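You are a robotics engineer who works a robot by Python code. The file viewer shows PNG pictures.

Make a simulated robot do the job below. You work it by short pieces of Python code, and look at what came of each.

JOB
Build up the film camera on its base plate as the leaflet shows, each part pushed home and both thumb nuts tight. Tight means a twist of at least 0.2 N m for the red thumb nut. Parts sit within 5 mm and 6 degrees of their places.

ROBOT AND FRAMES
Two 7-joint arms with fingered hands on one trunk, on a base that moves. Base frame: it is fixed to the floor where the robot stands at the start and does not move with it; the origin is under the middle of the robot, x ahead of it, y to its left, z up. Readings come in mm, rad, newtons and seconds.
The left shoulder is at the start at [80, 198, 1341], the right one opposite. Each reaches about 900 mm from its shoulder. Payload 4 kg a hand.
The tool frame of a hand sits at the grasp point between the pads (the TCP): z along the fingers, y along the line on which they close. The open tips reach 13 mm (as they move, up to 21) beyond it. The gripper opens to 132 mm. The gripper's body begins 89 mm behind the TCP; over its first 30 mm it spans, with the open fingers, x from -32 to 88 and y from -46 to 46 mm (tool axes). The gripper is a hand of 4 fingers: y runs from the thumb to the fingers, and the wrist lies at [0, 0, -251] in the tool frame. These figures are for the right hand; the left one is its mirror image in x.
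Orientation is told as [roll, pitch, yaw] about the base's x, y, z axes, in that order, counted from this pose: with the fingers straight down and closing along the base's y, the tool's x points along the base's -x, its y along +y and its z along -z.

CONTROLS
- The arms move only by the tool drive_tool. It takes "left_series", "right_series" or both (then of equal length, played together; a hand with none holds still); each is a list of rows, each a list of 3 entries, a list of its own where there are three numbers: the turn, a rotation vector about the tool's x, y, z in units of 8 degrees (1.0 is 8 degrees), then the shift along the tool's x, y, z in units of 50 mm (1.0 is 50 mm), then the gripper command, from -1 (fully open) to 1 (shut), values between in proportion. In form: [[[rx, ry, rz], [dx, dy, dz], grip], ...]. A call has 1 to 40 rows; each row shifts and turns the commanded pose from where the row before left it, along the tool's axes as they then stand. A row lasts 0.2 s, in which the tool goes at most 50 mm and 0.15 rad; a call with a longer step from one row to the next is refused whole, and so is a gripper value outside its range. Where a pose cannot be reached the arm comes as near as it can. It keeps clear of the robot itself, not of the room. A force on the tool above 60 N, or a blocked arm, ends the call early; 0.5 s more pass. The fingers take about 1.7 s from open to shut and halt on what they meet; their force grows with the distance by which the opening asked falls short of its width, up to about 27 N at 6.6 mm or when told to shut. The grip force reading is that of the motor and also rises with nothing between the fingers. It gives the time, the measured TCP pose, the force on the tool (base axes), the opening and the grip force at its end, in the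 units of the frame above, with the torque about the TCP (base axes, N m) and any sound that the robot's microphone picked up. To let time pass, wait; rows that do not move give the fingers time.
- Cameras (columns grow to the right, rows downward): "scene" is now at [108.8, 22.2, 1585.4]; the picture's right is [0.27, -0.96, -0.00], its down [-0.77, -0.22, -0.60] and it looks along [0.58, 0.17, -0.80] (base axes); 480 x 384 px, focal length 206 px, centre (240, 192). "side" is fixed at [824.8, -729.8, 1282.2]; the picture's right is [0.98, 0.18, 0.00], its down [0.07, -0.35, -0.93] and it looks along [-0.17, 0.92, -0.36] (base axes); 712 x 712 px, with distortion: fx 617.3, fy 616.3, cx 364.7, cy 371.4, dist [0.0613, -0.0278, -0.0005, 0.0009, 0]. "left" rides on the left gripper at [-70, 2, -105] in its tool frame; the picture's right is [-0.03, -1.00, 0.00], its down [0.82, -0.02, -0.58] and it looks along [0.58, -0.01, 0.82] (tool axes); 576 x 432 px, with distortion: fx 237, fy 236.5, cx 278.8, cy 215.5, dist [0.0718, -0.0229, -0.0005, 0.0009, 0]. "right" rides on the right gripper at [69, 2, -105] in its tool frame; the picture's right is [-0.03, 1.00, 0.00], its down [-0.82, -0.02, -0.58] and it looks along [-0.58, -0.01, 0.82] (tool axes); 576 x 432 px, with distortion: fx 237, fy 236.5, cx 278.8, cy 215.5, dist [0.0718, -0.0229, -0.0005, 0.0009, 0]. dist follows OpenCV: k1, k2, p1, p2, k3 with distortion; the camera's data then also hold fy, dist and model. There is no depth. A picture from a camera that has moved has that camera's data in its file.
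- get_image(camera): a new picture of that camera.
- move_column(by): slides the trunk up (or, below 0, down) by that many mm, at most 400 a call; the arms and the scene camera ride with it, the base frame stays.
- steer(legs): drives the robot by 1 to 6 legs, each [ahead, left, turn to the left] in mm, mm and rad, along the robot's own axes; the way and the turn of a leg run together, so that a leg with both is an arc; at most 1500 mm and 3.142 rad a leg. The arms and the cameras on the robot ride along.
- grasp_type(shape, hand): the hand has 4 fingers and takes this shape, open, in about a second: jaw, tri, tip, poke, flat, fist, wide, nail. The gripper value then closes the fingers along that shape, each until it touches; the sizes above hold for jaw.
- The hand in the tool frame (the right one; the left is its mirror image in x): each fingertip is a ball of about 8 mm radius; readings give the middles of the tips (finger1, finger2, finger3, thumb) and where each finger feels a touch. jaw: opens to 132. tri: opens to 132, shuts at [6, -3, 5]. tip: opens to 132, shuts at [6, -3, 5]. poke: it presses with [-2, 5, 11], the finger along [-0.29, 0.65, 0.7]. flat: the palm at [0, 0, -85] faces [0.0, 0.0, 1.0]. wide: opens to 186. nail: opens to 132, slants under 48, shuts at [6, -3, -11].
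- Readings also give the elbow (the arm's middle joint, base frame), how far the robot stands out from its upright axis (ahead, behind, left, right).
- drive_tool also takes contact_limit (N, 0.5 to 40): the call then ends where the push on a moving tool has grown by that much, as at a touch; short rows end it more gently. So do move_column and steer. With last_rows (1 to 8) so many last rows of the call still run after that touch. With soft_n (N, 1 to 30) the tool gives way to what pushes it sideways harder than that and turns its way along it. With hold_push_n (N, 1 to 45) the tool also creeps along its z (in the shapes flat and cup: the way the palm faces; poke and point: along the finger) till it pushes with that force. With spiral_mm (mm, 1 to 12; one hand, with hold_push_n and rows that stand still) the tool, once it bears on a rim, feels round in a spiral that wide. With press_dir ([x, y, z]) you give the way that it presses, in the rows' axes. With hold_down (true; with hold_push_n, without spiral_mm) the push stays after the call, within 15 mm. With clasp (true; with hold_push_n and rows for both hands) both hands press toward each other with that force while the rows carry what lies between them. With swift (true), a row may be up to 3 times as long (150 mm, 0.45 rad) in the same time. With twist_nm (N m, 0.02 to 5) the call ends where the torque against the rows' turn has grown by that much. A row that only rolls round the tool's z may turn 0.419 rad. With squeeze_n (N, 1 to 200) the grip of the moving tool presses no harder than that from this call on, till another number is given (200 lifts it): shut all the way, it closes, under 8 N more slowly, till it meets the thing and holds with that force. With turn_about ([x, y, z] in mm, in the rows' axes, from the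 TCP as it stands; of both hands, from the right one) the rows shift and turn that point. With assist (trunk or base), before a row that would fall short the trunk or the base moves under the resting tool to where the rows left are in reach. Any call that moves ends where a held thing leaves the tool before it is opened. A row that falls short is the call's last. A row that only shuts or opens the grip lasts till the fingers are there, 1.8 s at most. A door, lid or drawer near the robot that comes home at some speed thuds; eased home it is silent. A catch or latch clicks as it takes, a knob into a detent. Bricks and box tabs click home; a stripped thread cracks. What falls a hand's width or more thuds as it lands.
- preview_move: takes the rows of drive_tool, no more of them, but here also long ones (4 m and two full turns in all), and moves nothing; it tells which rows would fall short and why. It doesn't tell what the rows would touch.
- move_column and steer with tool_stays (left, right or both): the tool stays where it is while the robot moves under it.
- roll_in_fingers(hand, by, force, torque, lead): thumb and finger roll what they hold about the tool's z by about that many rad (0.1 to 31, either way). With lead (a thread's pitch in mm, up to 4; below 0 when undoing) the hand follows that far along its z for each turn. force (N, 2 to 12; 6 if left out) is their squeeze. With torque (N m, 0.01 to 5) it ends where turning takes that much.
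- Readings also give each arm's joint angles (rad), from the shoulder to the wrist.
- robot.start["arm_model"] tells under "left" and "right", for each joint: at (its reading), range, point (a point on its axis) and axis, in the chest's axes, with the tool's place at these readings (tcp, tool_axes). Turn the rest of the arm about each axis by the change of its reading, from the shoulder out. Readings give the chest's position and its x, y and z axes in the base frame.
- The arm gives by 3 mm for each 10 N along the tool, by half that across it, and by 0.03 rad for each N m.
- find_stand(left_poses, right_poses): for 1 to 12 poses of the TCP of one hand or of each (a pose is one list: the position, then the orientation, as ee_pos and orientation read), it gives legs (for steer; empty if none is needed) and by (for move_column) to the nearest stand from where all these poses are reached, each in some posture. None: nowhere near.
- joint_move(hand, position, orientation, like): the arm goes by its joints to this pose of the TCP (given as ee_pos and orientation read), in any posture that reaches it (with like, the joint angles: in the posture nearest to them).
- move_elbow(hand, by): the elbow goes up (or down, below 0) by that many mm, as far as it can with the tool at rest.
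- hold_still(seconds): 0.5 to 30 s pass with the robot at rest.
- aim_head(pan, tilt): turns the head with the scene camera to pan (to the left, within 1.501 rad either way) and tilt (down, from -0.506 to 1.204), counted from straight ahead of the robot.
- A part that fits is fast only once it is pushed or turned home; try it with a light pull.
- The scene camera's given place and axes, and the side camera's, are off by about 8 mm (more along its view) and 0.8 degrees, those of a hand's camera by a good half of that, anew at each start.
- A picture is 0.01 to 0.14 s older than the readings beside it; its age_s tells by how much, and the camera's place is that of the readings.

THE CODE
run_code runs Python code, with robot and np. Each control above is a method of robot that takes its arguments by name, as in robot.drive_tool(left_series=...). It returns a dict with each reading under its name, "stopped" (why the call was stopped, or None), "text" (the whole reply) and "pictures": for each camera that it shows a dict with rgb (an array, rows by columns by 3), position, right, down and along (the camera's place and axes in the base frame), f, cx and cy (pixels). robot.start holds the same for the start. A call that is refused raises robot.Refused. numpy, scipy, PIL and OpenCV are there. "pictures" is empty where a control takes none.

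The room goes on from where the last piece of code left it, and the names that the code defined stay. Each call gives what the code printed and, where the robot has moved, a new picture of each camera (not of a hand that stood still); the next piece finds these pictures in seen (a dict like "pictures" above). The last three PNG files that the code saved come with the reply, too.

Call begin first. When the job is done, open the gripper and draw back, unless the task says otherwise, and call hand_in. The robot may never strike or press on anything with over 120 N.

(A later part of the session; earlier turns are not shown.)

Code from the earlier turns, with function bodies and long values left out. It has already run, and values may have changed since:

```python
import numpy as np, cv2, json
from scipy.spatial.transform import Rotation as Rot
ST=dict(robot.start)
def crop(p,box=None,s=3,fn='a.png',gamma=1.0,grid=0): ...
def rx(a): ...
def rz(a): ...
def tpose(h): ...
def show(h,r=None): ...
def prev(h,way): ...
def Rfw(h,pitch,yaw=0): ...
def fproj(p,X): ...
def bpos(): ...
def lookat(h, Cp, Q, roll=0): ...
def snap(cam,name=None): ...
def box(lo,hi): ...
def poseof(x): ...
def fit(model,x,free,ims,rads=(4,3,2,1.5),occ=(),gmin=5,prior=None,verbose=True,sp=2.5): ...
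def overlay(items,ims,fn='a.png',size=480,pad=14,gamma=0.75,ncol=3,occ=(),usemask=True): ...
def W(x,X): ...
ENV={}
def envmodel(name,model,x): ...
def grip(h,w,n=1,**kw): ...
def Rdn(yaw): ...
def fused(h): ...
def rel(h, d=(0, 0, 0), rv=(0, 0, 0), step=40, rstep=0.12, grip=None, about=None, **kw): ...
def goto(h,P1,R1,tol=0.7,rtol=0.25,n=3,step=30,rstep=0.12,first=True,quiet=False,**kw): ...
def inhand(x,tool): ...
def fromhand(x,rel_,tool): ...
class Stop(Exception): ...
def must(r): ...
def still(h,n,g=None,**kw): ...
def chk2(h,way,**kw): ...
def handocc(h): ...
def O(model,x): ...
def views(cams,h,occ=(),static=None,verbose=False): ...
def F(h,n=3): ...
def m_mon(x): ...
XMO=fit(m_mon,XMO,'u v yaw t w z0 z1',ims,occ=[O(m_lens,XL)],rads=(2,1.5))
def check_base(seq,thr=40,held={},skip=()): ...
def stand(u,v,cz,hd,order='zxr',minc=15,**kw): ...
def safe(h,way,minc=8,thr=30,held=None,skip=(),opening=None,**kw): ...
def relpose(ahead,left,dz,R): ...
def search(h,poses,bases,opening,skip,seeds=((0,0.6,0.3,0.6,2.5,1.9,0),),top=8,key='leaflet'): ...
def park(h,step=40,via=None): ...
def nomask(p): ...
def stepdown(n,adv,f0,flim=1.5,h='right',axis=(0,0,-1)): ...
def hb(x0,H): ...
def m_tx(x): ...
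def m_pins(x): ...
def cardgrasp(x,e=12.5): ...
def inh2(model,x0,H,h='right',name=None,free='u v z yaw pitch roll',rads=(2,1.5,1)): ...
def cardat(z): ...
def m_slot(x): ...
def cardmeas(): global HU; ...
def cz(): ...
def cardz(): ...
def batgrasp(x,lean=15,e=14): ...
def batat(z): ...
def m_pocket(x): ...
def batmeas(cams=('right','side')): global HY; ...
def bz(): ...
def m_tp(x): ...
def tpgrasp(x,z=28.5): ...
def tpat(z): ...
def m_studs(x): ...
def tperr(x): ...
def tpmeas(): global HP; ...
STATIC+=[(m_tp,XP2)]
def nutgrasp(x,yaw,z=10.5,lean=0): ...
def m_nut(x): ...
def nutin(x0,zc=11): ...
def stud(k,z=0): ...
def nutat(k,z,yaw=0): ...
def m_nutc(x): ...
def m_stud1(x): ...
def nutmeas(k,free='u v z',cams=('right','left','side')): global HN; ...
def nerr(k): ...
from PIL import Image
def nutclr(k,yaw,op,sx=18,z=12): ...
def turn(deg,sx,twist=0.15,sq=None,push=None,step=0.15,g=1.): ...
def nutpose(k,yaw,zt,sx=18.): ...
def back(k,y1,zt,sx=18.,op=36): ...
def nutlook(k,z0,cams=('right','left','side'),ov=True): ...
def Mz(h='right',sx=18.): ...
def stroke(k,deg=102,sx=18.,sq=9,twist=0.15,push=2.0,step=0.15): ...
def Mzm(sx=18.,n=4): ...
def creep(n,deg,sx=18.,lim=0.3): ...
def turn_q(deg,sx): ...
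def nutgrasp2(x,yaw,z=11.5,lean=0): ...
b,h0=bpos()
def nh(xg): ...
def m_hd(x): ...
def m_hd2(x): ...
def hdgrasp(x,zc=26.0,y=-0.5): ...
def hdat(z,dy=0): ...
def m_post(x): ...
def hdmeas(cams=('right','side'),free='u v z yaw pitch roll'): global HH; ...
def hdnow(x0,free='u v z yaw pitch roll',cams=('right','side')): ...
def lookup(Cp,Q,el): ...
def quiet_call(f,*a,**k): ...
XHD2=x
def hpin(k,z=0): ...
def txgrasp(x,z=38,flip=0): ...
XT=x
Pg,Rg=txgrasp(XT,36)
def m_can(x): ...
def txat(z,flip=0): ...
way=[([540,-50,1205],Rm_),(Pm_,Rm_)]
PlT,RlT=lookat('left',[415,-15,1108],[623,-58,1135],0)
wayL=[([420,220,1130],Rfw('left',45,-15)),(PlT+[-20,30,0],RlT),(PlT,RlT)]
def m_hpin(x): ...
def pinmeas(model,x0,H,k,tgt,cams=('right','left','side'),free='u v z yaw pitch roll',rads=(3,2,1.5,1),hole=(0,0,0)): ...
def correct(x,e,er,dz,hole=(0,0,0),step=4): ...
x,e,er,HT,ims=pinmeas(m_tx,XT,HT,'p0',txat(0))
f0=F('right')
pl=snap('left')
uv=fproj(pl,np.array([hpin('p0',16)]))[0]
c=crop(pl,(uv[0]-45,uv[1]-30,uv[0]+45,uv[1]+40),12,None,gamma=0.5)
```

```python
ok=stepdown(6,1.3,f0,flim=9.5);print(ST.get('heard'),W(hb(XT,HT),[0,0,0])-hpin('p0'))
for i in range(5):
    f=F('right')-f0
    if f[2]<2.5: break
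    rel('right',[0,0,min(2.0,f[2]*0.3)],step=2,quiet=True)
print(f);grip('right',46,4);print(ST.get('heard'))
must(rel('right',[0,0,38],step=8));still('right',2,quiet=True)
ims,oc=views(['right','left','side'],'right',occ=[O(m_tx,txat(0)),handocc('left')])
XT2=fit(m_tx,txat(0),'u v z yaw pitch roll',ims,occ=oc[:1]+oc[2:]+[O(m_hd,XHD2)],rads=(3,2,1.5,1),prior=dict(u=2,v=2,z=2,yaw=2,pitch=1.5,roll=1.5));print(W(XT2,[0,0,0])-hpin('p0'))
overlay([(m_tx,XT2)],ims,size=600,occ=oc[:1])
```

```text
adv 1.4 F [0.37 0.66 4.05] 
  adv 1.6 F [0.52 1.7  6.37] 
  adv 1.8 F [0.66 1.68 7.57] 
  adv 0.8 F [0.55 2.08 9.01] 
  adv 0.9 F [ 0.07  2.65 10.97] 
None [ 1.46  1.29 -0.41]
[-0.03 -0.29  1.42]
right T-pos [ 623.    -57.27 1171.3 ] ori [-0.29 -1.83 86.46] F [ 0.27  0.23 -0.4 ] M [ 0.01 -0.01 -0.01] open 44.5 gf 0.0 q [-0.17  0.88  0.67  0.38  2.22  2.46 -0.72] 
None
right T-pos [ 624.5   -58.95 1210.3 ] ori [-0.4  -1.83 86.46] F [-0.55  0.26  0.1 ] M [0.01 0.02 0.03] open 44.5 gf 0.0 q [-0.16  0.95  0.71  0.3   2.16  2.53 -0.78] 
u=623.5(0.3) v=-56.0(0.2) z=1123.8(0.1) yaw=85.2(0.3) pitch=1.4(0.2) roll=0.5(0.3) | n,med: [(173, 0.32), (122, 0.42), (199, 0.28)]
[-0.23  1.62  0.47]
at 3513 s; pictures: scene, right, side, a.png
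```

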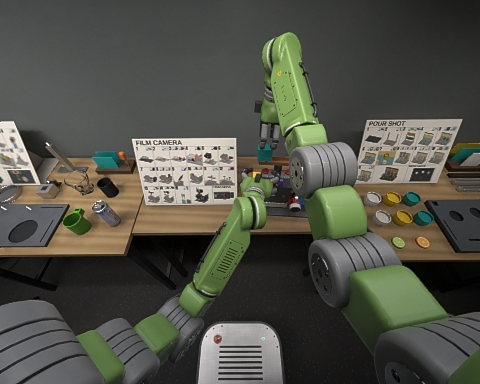

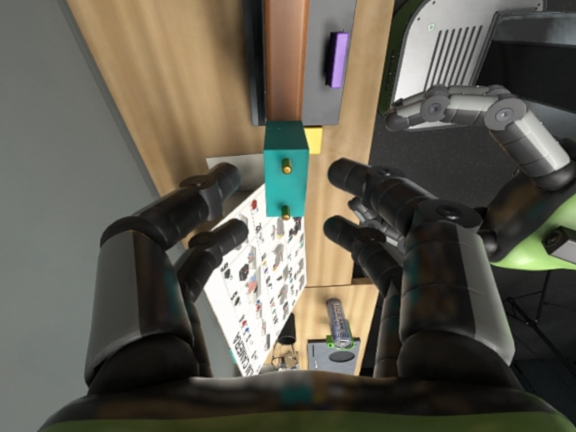

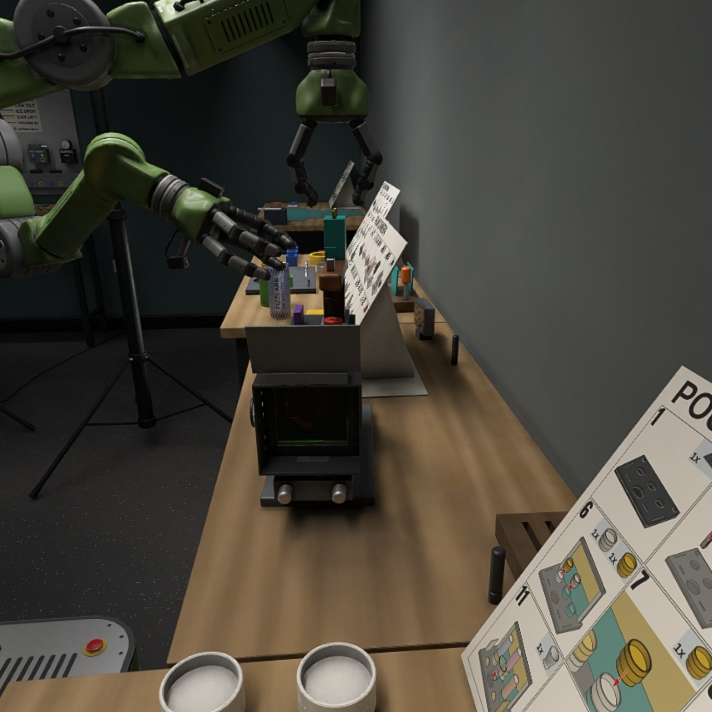

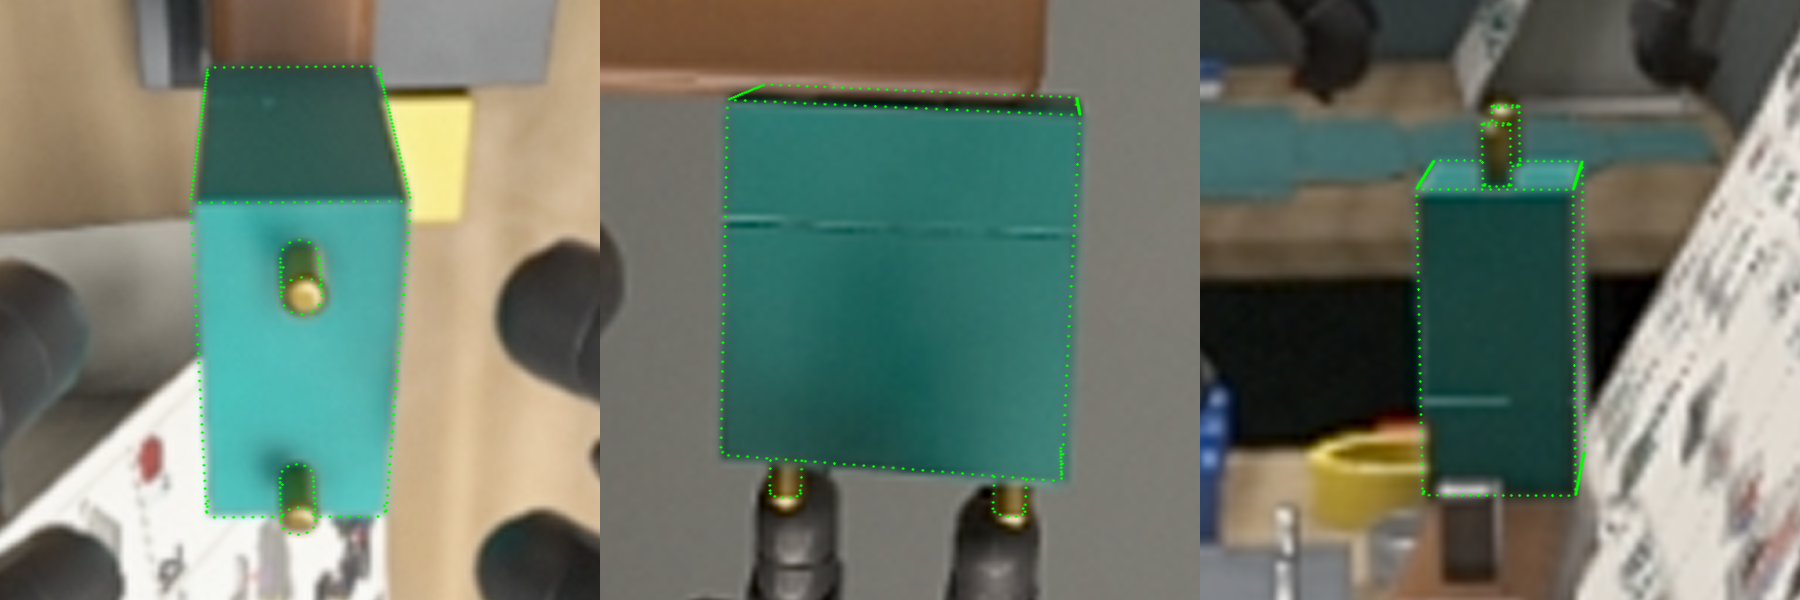

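```python
envmodel('tx',m_tx,XT2);STATIC.append((m_tx,XT2))
park('left',via=[(PlT+[-40,40,0],RlT),([420,220,1130],Rfw('left',45,-15))])
safe('right',[([620,-60,1225],tpose('right')[1]),([540,-70,1225],Rdn(80)),([480,-120,1160],Rdn(40))],step=25)
for k in ('leaflet','leafletrib','leafletfoot','mon','ant2','tableL','cupL','legL','wall'): print(k,[(a.round(),lo.round(),hi.round()) for a,R_,lo,hi in ENV[k]])
def mongrasp(x,s=1,tilt=0,z=58,dy=0):
    R=rz(x['yaw'])@rx(tilt)@Rdn(90*s);return W(x,[0,dy,z])-R@[0,0,5],R
for h in('right','left'):
  for s in(1,-1):
    for tilt in (0,-20,20):
        P,R=mongrasp(XMO,s,tilt);print(h,s,tilt,R[:,2])
        if h=='right': seeds=((0,0.7,0.2,0.6,2.5,1.8,-0.4 if s>0 else 2.6),);bs=[(u,v,cz,hd) for u in(150,185) for v in(380,480,580,700) for cz in(1430,) for hd in (0,)]
        else: seeds=((0,0.7,0.2,0.6,2.5,1.8,-0.4 if s<0 else 2.6),);bs=[(u,v,cz,hd) for u in(150,185) for v in(180,300,420) for cz in(1430,) for hd in (0,)]
        o=search(h,[(P+[0,0,60],R),(P,R)],bs,44,('table','mon'),seeds=seeds,top=2)
```

```text
check left IKfail [] near {} q_end [ 0.46 -0.48  0.97  2.1   2.17  2.63  0.37]
check right IKfail [] near {'tx': (23, 1, 'finger')} q_end [-0.09 -0.02  1.62  0.46  1.85  2.85 -0.33]
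right T-pos [ 478.22 -121.5  1159.  ] ori [ 0.29  0.23 40.11] F [-0.03  0.63  0.5 ] M [ 0.01  0.01 -0.01] open 44.5 gf 0.0 q [-0.09 -0.02  1.62  0.46  1.83  2.88 -0.36] 
leaflet [(array([585.,   0., 860.]), array([ 0., 47.,  0.]), array([  4., 468., 307.]))]
leafletrib [(array([0., 0., 0.]), array([640., 128., 860.]), array([771., 134., 894.])), (array([0., 0., 0.]), array([640., 128., 860.]), array([762., 134., 930.])), (array([0., 0., 0.]), array([640., 128., 860.]), array([753., 134., 964.])), (array([0., 0., 0.]), array([640., 128., 860.]), array([ 744.,  134., 1000.])), (array([0., 0., 0.]), array([640., 128., 860.]), array([ 735.,  134., 1034.])), (array([0., 0., 0.]), array([640., 128., 860.]), array([ 726.,  134., 1070.])), (array([0., 0., 0.]), array([640., 379., 860.]), array([771., 385., 894.])), (array([0., 0., 0.]), array([640., 379., 860.]), array([762., 385., 930.])), (array([0., 0., 0.]), array([640., 379., 860.]), array([753., 385., 964.])), (array([0., 0., 0.]), array([640., 379., 860.]), array([ 744.,  385., 1000.])), (array([0., 0., 0.]), array([640., 379., 860.]), array([ 735.,  385., 1034.])), (array([0., 0., 0.]), array([640., 379., 860.]), array([ 726.,  385., 1070.]))]
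leafletfoot [(array([0., 0., 0.]), array([585.,  47., 860.]), array([782., 468., 864.]))]
mon [(array([831., 379., 860.]), array([-11., -47.,  17.]), array([11., 47., 78.])), (array([831., 379., 860.]), array([-13., -18.,   0.]), array([13., 18., 17.]))]
ant2 [(array([863., 201., 860.]), array([-6., -6.,  0.]), array([ 6.,  6., 59.]))]
tableL [(array([0., 0., 0.]), array([340., 496., 820.]), array([ 908., 1500.,  860.]))]
cupL [(array([0., 0., 0.]), array([660., 560., 860.]), array([740., 660., 950.]))]
legL [(array([0., 0., 0.]), array([470., 415.,   0.]), array([908., 490., 830.]))]
wall [(array([0., 0., 0.]), array([  912., -2000.,     0.]), array([1000., 2000., 2500.]))]
right 1 0 [ 0.  0. -1.]
(185, 700, 1430, 0) {'wall': 14, 'leaflet': 20, 'leafletrib': 12} 0.25 [ 0.21  0.72  0.34  0.57  2.48  1.99 -0.95] [ 0.21  0.84  0.11  0.48  2.61  1.73 -0.82]
(185, 480, 1430, 0) {'wall': 14, 'leaflet': 18, 'leafletrib': 12} 0.27 [-0.17  0.69  0.34  0.63  2.46  2.04 -0.59] [-0.17  0.8   0.13  0.55  2.59  1.77 -0.46]
right 1 -20 [ 0.03 -0.34 -0.94]
(185, 580, 1430, 0) {'wall': 16, 'leaflet': 3, 'leafletrib': 13} 0.51 [-0.15  0.63  0.38  0.62  2.12  2.03 -0.63] [-0.15  0.75  0.16  0.54  2.24  1.78 -0.44]
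(185, 700, 1430, 0) {'wall': 16, 'leaflet': 1, 'leafletrib': 13} 0.54 [ 0.06  0.6   0.4   0.65  2.16  1.95 -0.79] [ 0.06  0.7   0.2   0.57  2.27  1.71 -0.62]
right 1 20 [-0.03  0.34 -0.94]
right -1 0 [ 0.  0. -1.]
(185, 700, 1430, 0) {'wall': 14, 'leaflet': 20, 'leafletrib': 12} 0.25 [0.21 0.72 0.33 0.58 2.48 2.   2.19] [0.21 0.85 0.1  0.49 2.61 1.73 2.32]
(185, 480, 1430, 0) {'wall': 14, 'leaflet': 18, 'leafletrib': 12} 0.27 [-0.17  0.69  0.33  0.64  2.46  2.04  2.55] [-0.17  0.8   0.12  0.56  2.59  1.78  2.68]
right -1 -20 [ 0.03 -0.34 -0.94]
(185, 580, 1430, 0) {'wall': 16, 'leaflet': 2, 'leafletrib': 13} 0.31 [-0.15  0.63  0.37  0.63  2.11  2.03  2.51] [-0.15  0.75  0.15  0.55  2.24  1.79  2.69]
(185, 700, 1430, 0) {'wall': 16, 'leaflet': 1, 'leafletrib': 13} 0.48 [0.06 0.6  0.39 0.67 2.16 1.95 2.34] [0.06 0.71 0.18 0.58 2.27 1.72 2.52]
right -1 20 [-0.03  0.34 -0.94]
left 1 0 [ 0.  0. -1.]
(185, 300, 1430, 0) {'wall': 14, 'leaflet': 24, 'leafletrib': 12} 0.22 [-0.2   0.67  0.56  0.33  2.54  1.89 -0.32] [-0.2   0.79  0.28  0.31  2.64  1.66 -0.22]
(185, 180, 1430, 0) {'wall': 14, 'leaflet': 20, 'leafletrib': 12} 0.25 [ 0.01  0.57  0.66  0.35  2.52  1.93 -0.55] [ 0.01  0.66  0.43  0.34  2.62  1.72 -0.45]
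left 1 -20 [ 0.03 -0.34 -0.94]
left 1 20 [-0.03  0.34 -0.94]
left -1 0 [ 0.  0. -1.]
(185, 180, 1430, 0) {'wall': 14, 'leaflet': 11, 'leafletrib': 12} 0.32 [0.01 0.72 0.12 0.9  2.39 2.16 2.46] [ 0.01  0.79 -0.03  0.79  2.54  1.88  2.61]
(185, 300, 1430, 0) {'wall': 14, 'leaflet': 16, 'leafletrib': 12} 0.14 [-0.2   0.8   0.06  0.84  2.42  2.1   2.71] [-0.2   0.9  -0.09  0.68  2.58  1.8   2.86]
left -1 -20 [ 0.03 -0.34 -0.94]
left -1 20 [-0.03  0.34 -0.94]
(185, 180, 1430, 0) {'wall': 13, 'leaflet': 9, 'leafletrib': 14} 0.15 [-0.14  0.8   0.07  0.77  2.07  2.12  2.6 ] [-0.14  0.95 -0.12  0.58  2.24  1.8   2.85]
at 3520 s; pictures: scene, right, left, side
```

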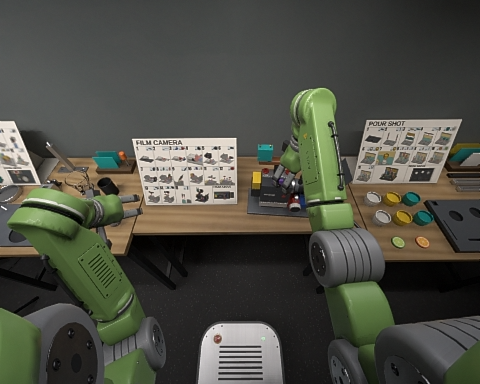

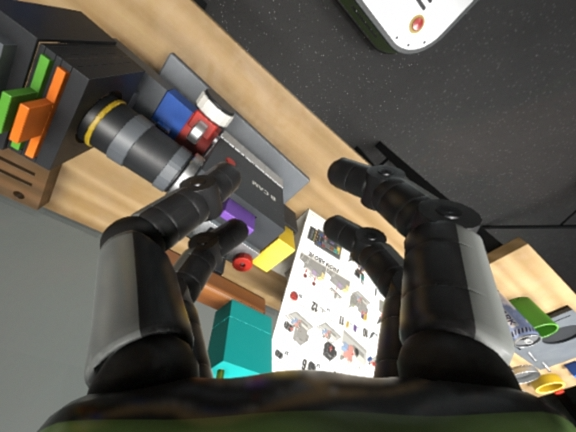

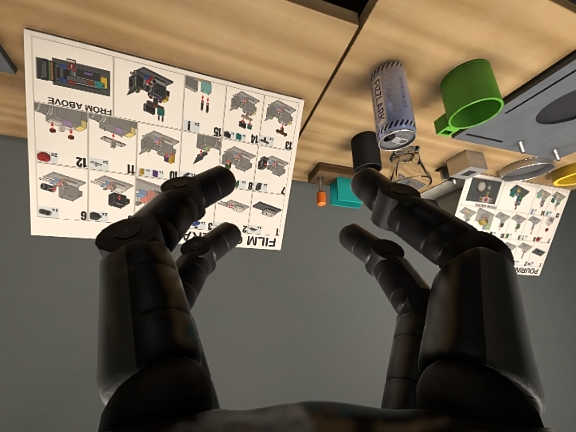

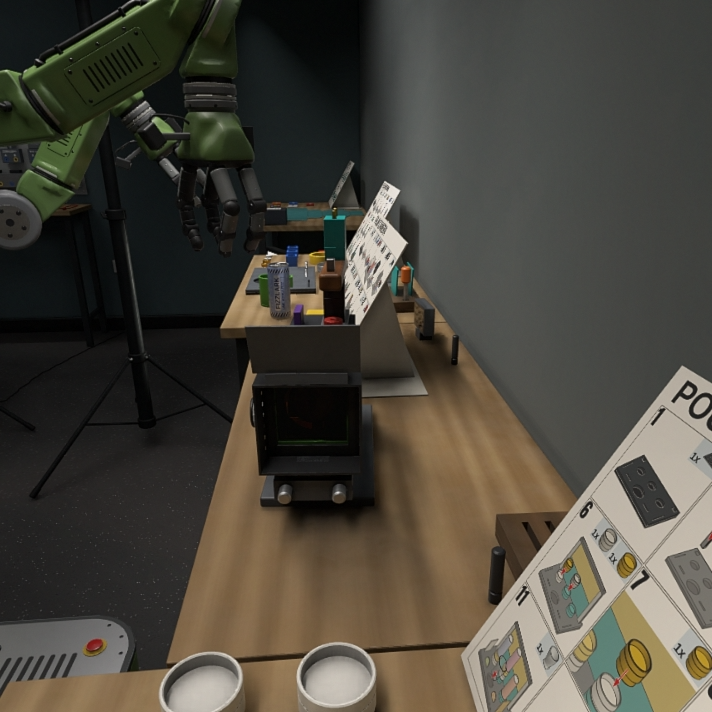

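```python
park('right')
for a_,l_,z_,R_ in ((290,-400,-245,Rfw('right',25,-20)),(280,-380,-260,Rfw('right',15,-10)),(300,-420,-230,Rfw('right',35,-30))):
    Pp,Rp=relpose(a_,l_,z_,R_);r=quiet_call(prev,'right',[(Pp,Rp)]);f_,w,qs=chk2('right',[(Pp,Rp)],thr=60);print(r['text'][:200])
```

```text
check right IKfail [] near {} q_end [ 0.44 -0.49  0.99  2.09  2.19  2.61  0.39]
check right IKfail [] near {} q_end [ 0.98 -1.06  1.54  1.9   2.28  2.69 -0.04]
right hand would fall short: row 2 (row 2: the arm would meet the robot's body; short by 75.0 mm and 0.105 rad; another posture of the arm reaches the last pose; with assist the robot looks for a plac
check right IKfail [0] near {} q_end [ 0.89 -1.14  1.65  1.78  2.05  2.85 -0.32]
right hand would fall short: row 1, 2 (row 1: the arm would meet the robot's body; short by 18.0 mm and 0.035 rad; no clear posture reaches the last pose from here; it does with the base 0.0 mm ahead 
check right IKfail [] near {} q_end [ 1.   -0.86  1.25  2.13  2.41  2.54  0.26]
every row is in reach
right fingertips at the last pose, as now bent (base frame): [[341.0, -268.0, 1179.0], [369.0, -275.0, 1200.0], [354.0, -335.0, 1201.0], [326.0, -328.0, 1180.0]]
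at 3523 s; pictures: scene, right, side
```

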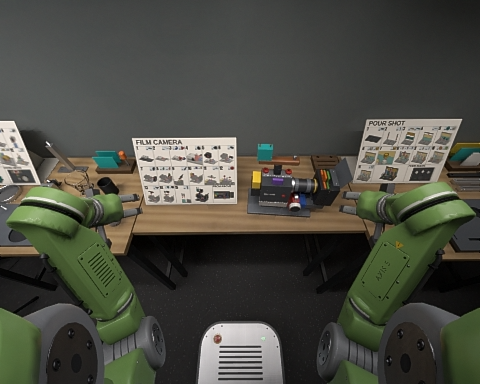

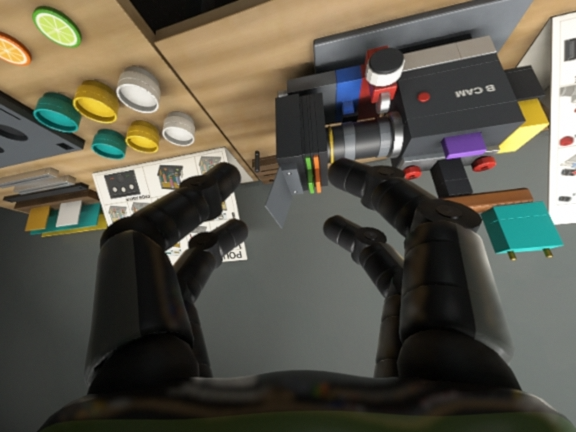

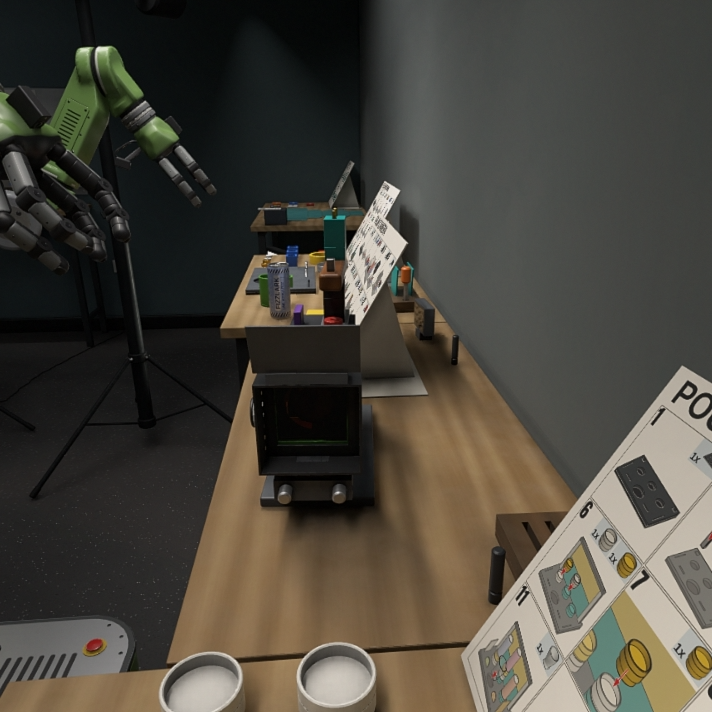

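```python
def tuck(h='right'):
    s=1 if h=='left' else -1
    Pp,Rp=relpose(300,420*s,-230,Rfw(h,35,30*s));r=quiet_call(prev,h,[(Pp,Rp)])
    if 'every row' not in r['text']: raise Stop(r['text'][:200])
    safe(h,[(Pp,Rp)],step=35,quiet=True)
tuck('right')
Pg,Rg=mongrasp(XMO,1,0,62);b,h0=bpos()
grip('left',44,2,quiet=True)
way=[(b+[520,280,1185],Rfw('left',15,-30)),(b+[625,224,1190],Rg)]
prev('left',way);safe('left',way,step=30)
stand(185,155,1428,0,'x');show('left');p=snap('left','MO0')
```

```text
check right IKfail [] near {} q_end [ 1.   -0.86  1.25  2.13  2.41  2.54  0.26]
Traceback (most recent call last):
  File "code389", line 6, in <module>
    tuck('right')
    ~~~~^^^^^^^^^
  File "code389", line 5, in tuck
    safe(h,[(Pp,Rp)],step=35,quiet=True)
    ~~~~^^^^^^^^^^^^^^^^^^^^^^^^^^^^^^^^
  File "code85", line 37, in safe
    return must(path(h,way,**kw))
  File "code41", line 4, in must
    if r is not None and r['stopped']: raise Stop(r['stopped'])
                                       ^^^^^^^^^^^^^^^^^^^^^^^^
Stop: stopped in row 4 (right hand): the arm was blocked (arm near the robot's body); the commanded pose is now the measured one
at 3524 s; pictures: scene, right, side
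```

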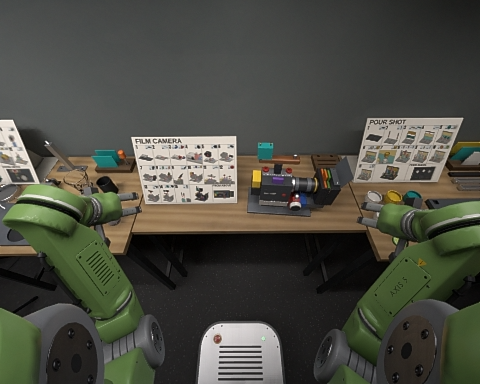

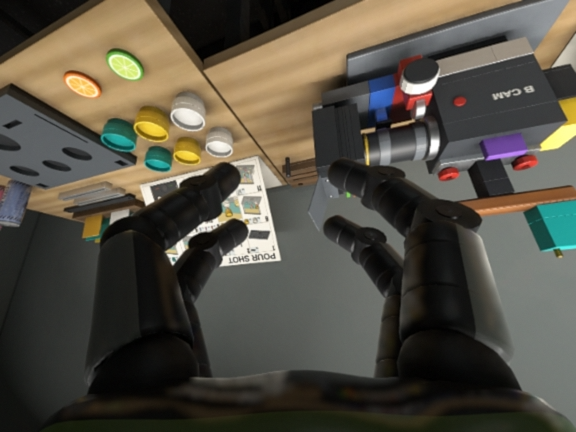

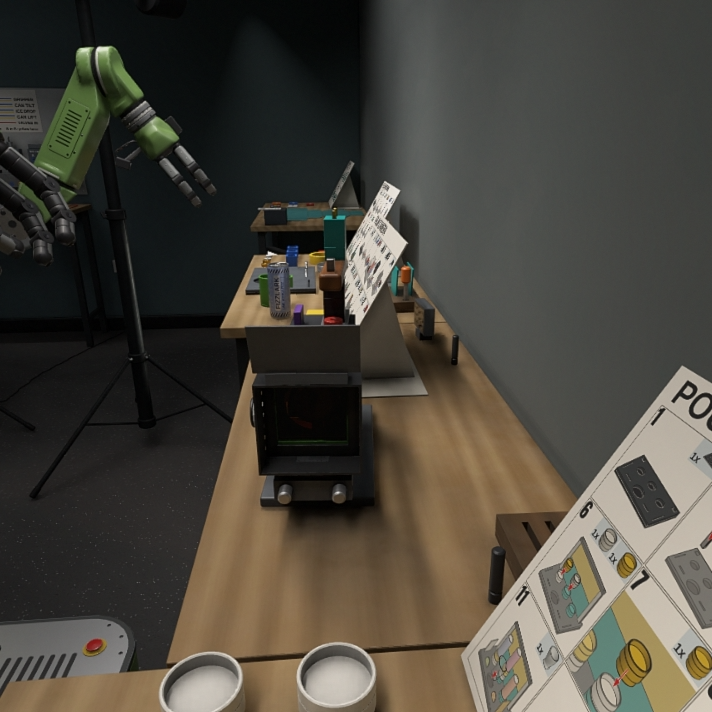

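```python
show('right');b,h0=bpos();print(tpose('right')[0]-b,ST['right_elbow'])
Pp,Rp=relpose(335,-470,-225,Rfw('right',35,-30));r=prev('right',[(Pp,Rp)])
if 'every row' in r['text']: safe('right',[(Pp,Rp)],step=20)
w=check_base([(185,155,1428,0)],thr=80)
```

```text
right T-pos [ 329.42 -324.77 1187.1 ] ori [  0.46 -35.29 -20.4 ] F [ 0.23  1.18 -1.  ] M [ 0.   -0.02  0.01] open 45.0 gf 0.0 q [ 0.62 -0.7   1.18  2.08  2.29  2.56  0.39] 
[ 379.31 -362.41 1187.1 ] [70.7, -145.4, 1156.5]
every row is in reach
right fingertips at the last pose, as now bent (base frame): [[388.0, -306.0, 1178.0], [416.0, -313.0, 1199.0], [401.0, -373.0, 1200.0], [373.0, -366.0, 1179.0]]
check right IKfail [] near {} q_end [ 0.99 -0.6   1.25  1.89  2.37  2.59  0.24]
right T-pos [ 283.35 -434.44 1194.2 ] ori [  0.23 -35.01 -29.91] F [-0.26  0.18 -1.  ] M [-0.01  0.   -0.01] open 45.0 gf 0.0 q [ 1.   -0.58  1.24  1.89  2.38  2.6   0.22] 
base check {('right', 'flag'): 73}
at 3526 s; pictures: scene, right, side
```

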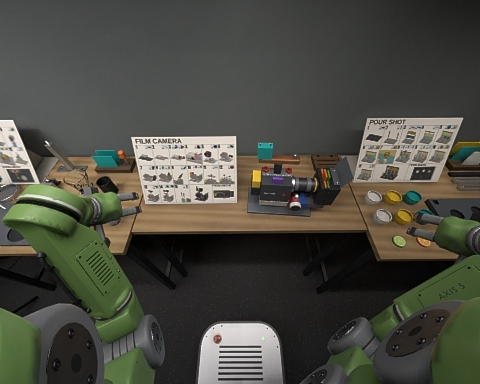

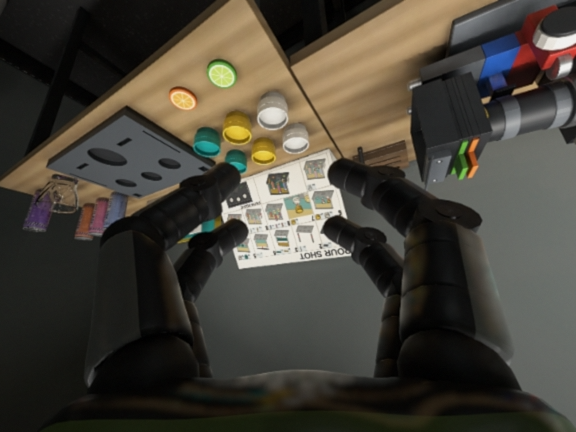

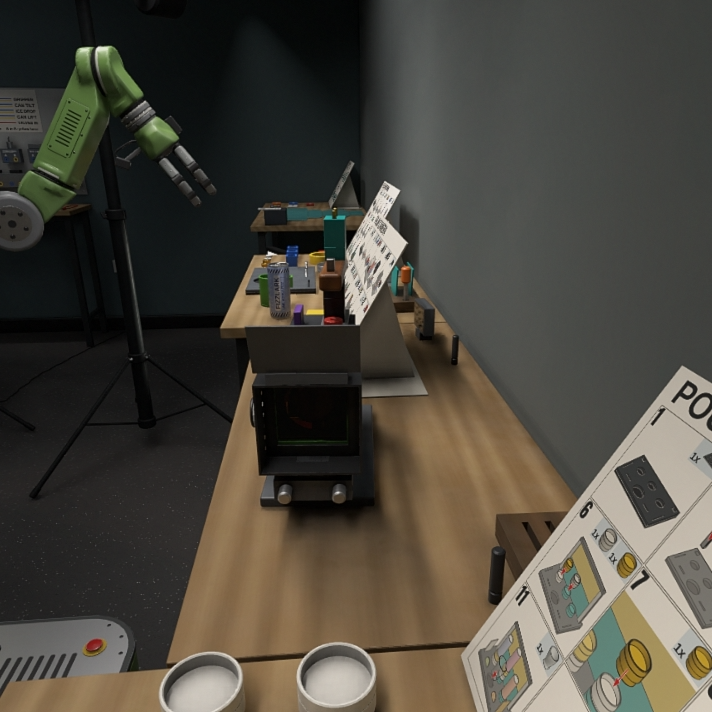

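```python
def tuck(h='right'):
    s=1 if h=='left' else -1
    way=[relpose(400,430*s,-235,Rfw(h,35,22*s)),relpose(335,470*s,-225,Rfw(h,35,30*s))];r=quiet_call(prev,h,way)
    if 'every row' not in r['text']: raise Stop(r['text'][:200])
    safe(h,way,step=30,quiet=True)
Pg,Rg=mongrasp(XMO,1,0,62);b,h0=bpos()
grip('left',44,2,quiet=True)
way=[(b+[530,280,1185],Rfw('left',20,-20)),(b+[630,224,1185],Rg)]
r=prev('left',way);f_,w,qs=chk2('left',way)
if 'every row' in r['text']:
    safe('left',way,step=30)
    stand(185,155,1428,0,'x');show('left');p=snap('left','MO0')
```

```text
every row is in reach
left fingertips at the last pose, as now bent (base frame): [[451.0, 416.0, 1181.0], [464.0, 382.0, 1181.0], [520.0, 403.0, 1181.0], [506.0, 436.0, 1181.0]]
check left IKfail [] near {} q_end [ 0.06  0.61  1.17  0.19  2.09  2.59 -1.03]
check left IKfail [] near {} q_end [ 0.06  0.61  1.17  0.19  2.09  2.59 -1.03]
left T-pos [ 579.14  260.57 1185.7 ] ori [ 0.06 -0.11 94.31] F [ 0.51  0.69 -0.3 ] M [ 0.02  0.07 -0.05] open 44.0 gf 0.1 q [ 0.05  0.57  1.15  0.25  2.07  2.6  -1.04] 
base check {('left', 'wall'): 35}
stand (array([185.93, 154.09,   0.  ]), np.float64(-0.05729577951308237)) 1430.8
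left T-pos [ 816.22  378.54 1185.  ] ori [ 0.06  0.   94.42] F [-0.7  0.1 -0.4] M [-0.01 -0.03 -0.05] open 44.0 gf 0.1 q [ 0.05  0.57  1.16  0.25  2.07  2.6  -1.04]
at 3534 s; pictures: scene, right, left, side
```

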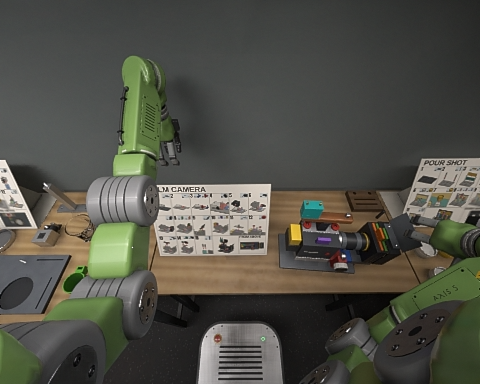

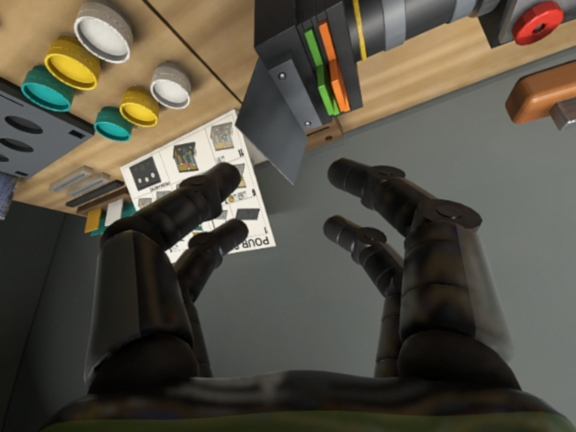

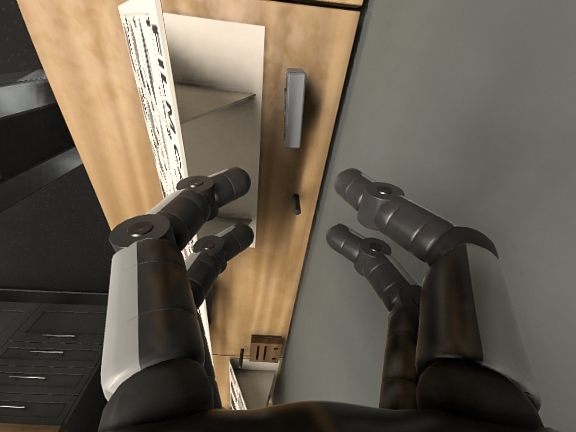

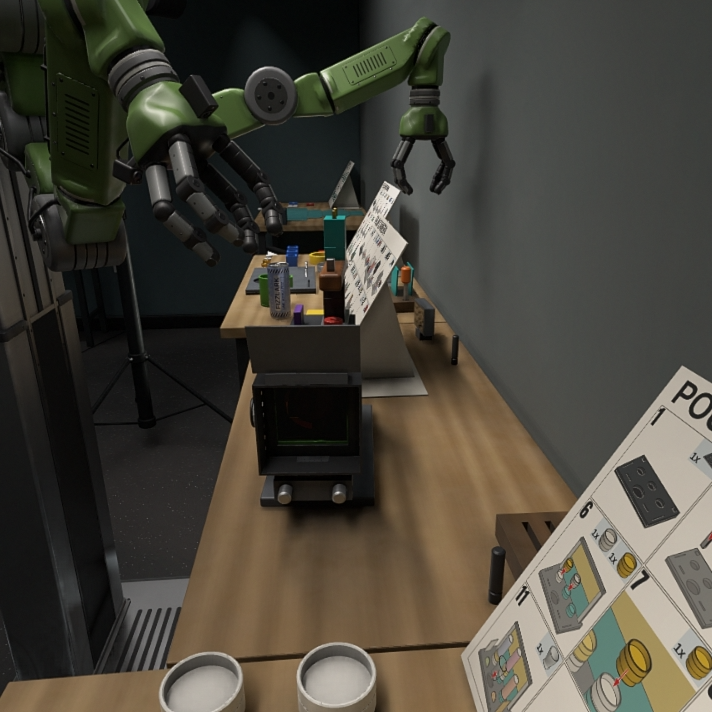

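```python
Pg,Rg=mongrasp(XMO,1,0,64)
r=prev('left',[(Pg+[-4,0,150],Rg),(Pg+[0,0,70],Rg),(Pg,Rg)]);chk2('left',[(Pg+[-4,0,150],Rg),(Pg+[0,0,70],Rg),(Pg,Rg)],thr=45,skip=('mon',))
safe('left',[(Pg+[-4,0,150],Rg)],step=25);still('left',2,quiet=True);snap('left','MO1')
safe('left',[(Pg+[-2,0,75],Rg)],step=20);still('left',2,quiet=True);snap('left','MO2');ps=snap('side','MOs')
x=fit(m_mon,XMO,'u v yaw',['MO0','MO1','MO2'],rads=(4,3,2,1.5));overlay([(m_mon,x)],['MO0','MO1','MO2',ps],size=450,ncol=4)
crop(ps,(230,100,500,380),4,'b.png',gamma=0.7)
```

```text
every row is in reach
left fingertips at the last pose, as now bent (base frame): [[659.0, 598.0, 925.0], [672.0, 565.0, 924.0], [728.0, 585.0, 925.0], [715.0, 619.0, 925.0]]
check left IKfail [] near {'wall': (14, 1, 'finger'), 'leaflet': (16, 0, 'finger'), 'leafletrib': (14, 2, 'finger')} q_end [ 0.05  0.62  0.38  0.51  2.57  1.83 -0.55]
check left IKfail [] near {'wall': (18, 0, 'finger'), 'leaflet': (16, 0, 'finger')} q_end [ 0.05  0.51  0.85  0.48  2.28  2.33 -0.83]
left T-pos [ 826.41  379.27 1078.6 ] ori [ 0.06  0.   94.54] F [ 0.19 -0.05  0.7 ] M [-0.03 -0.   -0.01] open 44.1 gf 0.0 q [ 0.05  0.51  0.84  0.49  2.27  2.33 -0.84] 
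check left IKfail [] near {'wall': (16, 0, 'finger'), 'leaflet': (18, 0, 'finger')} q_end [ 0.06  0.53  0.63  0.54  2.42  2.1  -0.69]
left T-pos [ 827.46  378.55 1001.6 ] ori [ 0.06 -0.11 94.42] F [-0.29 -0.65 -0.6 ] M [-0.04  0.04  0.  ] open 44.1 gf 0.0 q [ 0.05  0.52  0.63  0.57  2.4   2.13 -0.7 ] 
u=831.2(0.1) v=377.8(0.2) yaw=4.8(0.2) | n,med: [(225, 0.54), (227, 0.68), (222, 0.48)]
at 3538 s; pictures: scene, left, side, a.png, b.png
```

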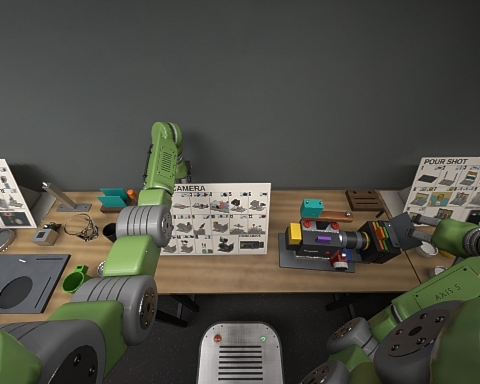

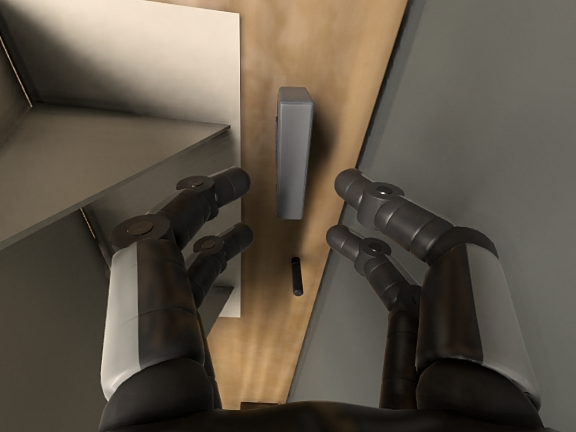

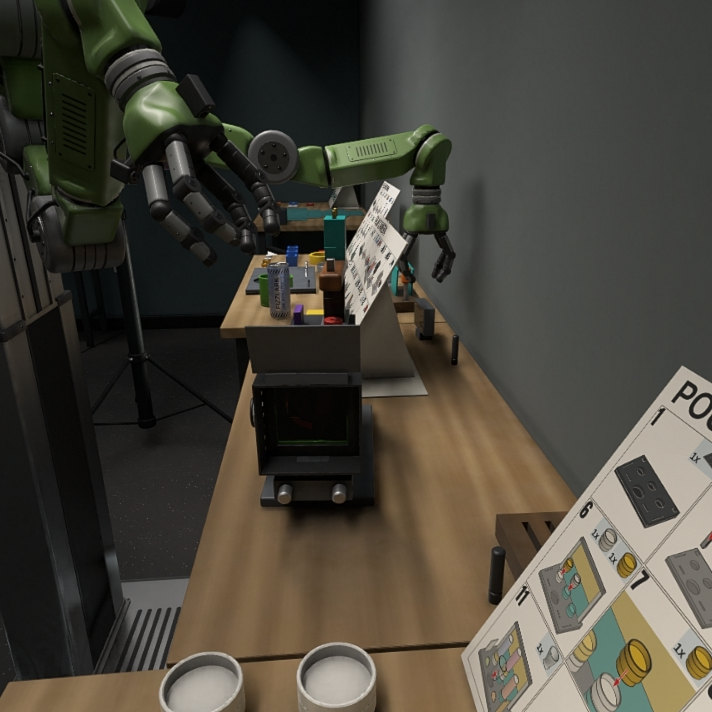

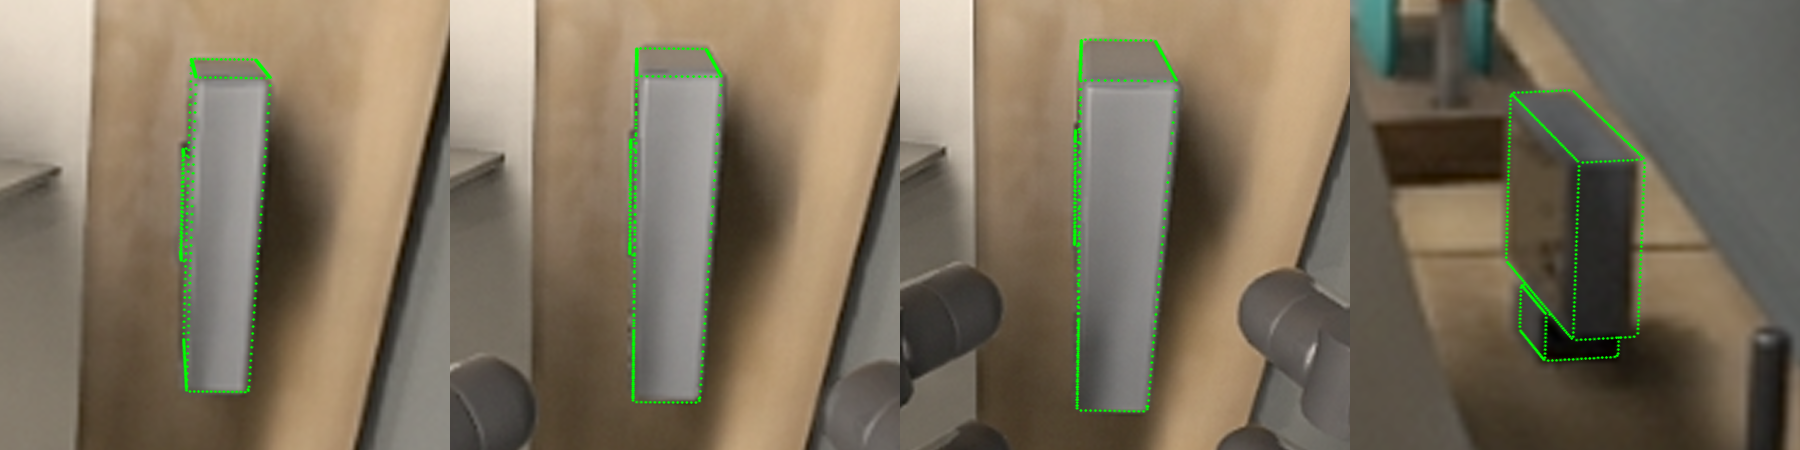

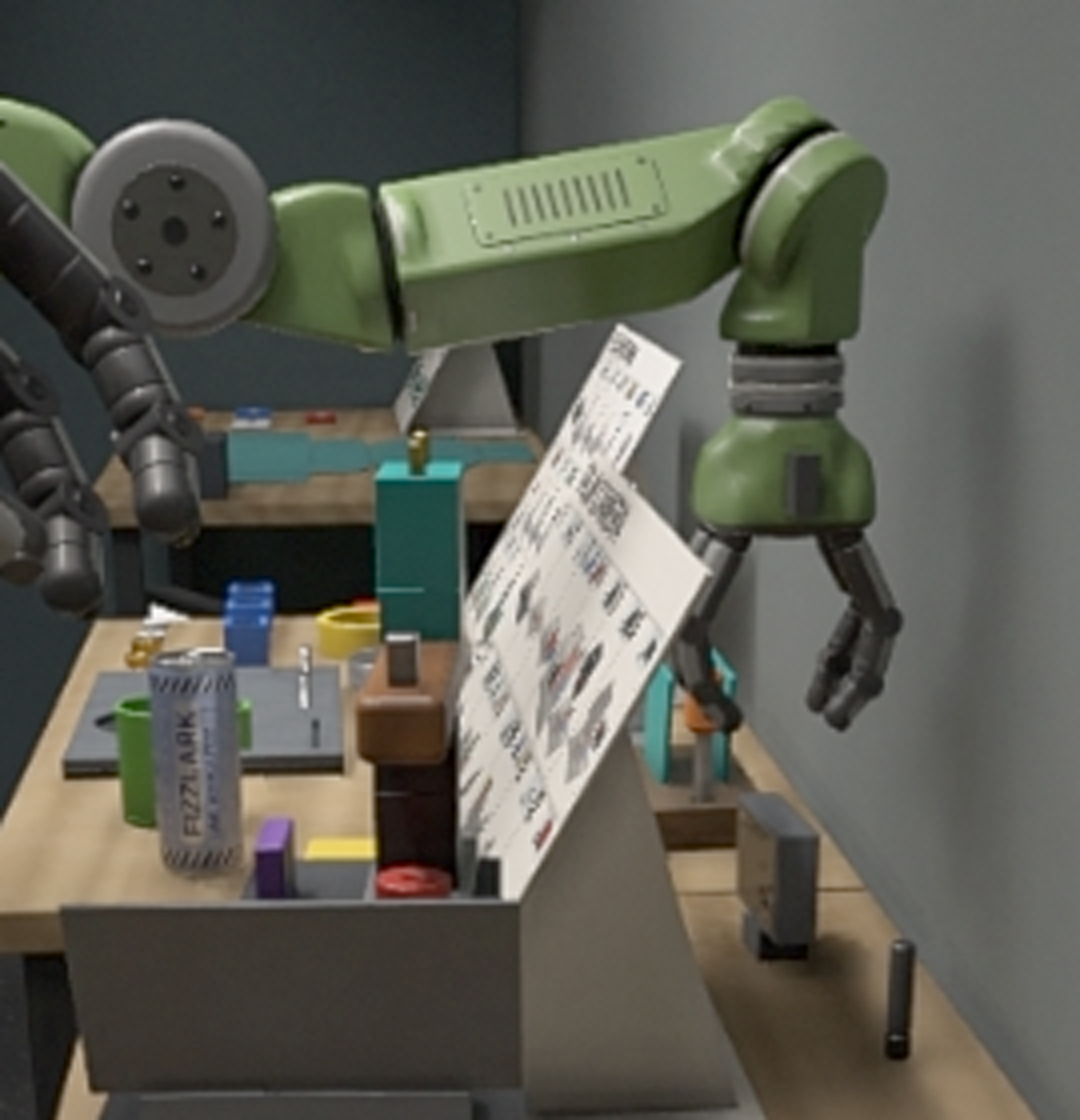

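```python
XMO=fit(m_mon,x,'u v yaw t w z1 fw ft',['MO0','MO1','MO2',ps],rads=(2,1.5,1),prior=dict(t=1,w=1.5,z1=1.5,fw=2,ft=1));envmodel('mon',m_mon,XMO)
Pg,Rg=mongrasp(XMO,1,0,65);f0=F('left')
goto('left',Pg+[0,0,22],Rg,step=10,contact_limit=5);print(F('left')-f0,ST['left_elbow'])
ps=snap('side');c=crop(ps,(300,150,480,360),6,None,gamma=0.7)
uv=fproj(ps,np.array([[744,v_,1124.] for v_ in (330,379,430)]))
for q in uv: cv2.circle(c,(int((q[0]-300+.5)*6),int((q[1]-150+.5)*6)),4,(255,0,0),-1)
Image.fromarray(c).save('b.png');chk2('left',[(Pg,Rg)],thr=45,skip=('mon',))[:2]
```

```text
u=831.2(0.1) v=378.2(0.3) yaw=4.4(0.2) t=22.7(0.2) w=94.2(0.5) z1=79.2(0.8) fw=19.6(0.9) ft=13.8(0.2) | n,med: [(227, 0.57), (227, 0.53), (224, 0.26), (201, 0.62)]
left at [832.09 378.54 950.39] err [-0.91 -0.29  1.11] [-0.21 -0.15 -0.12] F [-0.74  0.32 -0.2 ] q [ 0.05  0.6   0.44  0.55  2.51  1.94 -0.6 ] chestz 1425.5
[ 0.43  0.34 -0.24] [406.1, 492.3, 1234.7]
check left IKfail [] near {'wall': (14, 0, 'finger'), 'leaflet': (20, 0, 'arm'), 'leafletrib': (14, 0, 'finger')} q_end [ 0.05  0.63  0.37  0.53  2.55  1.85 -0.56]
at 3545 s; pictures: scene, left, side, b.png
```

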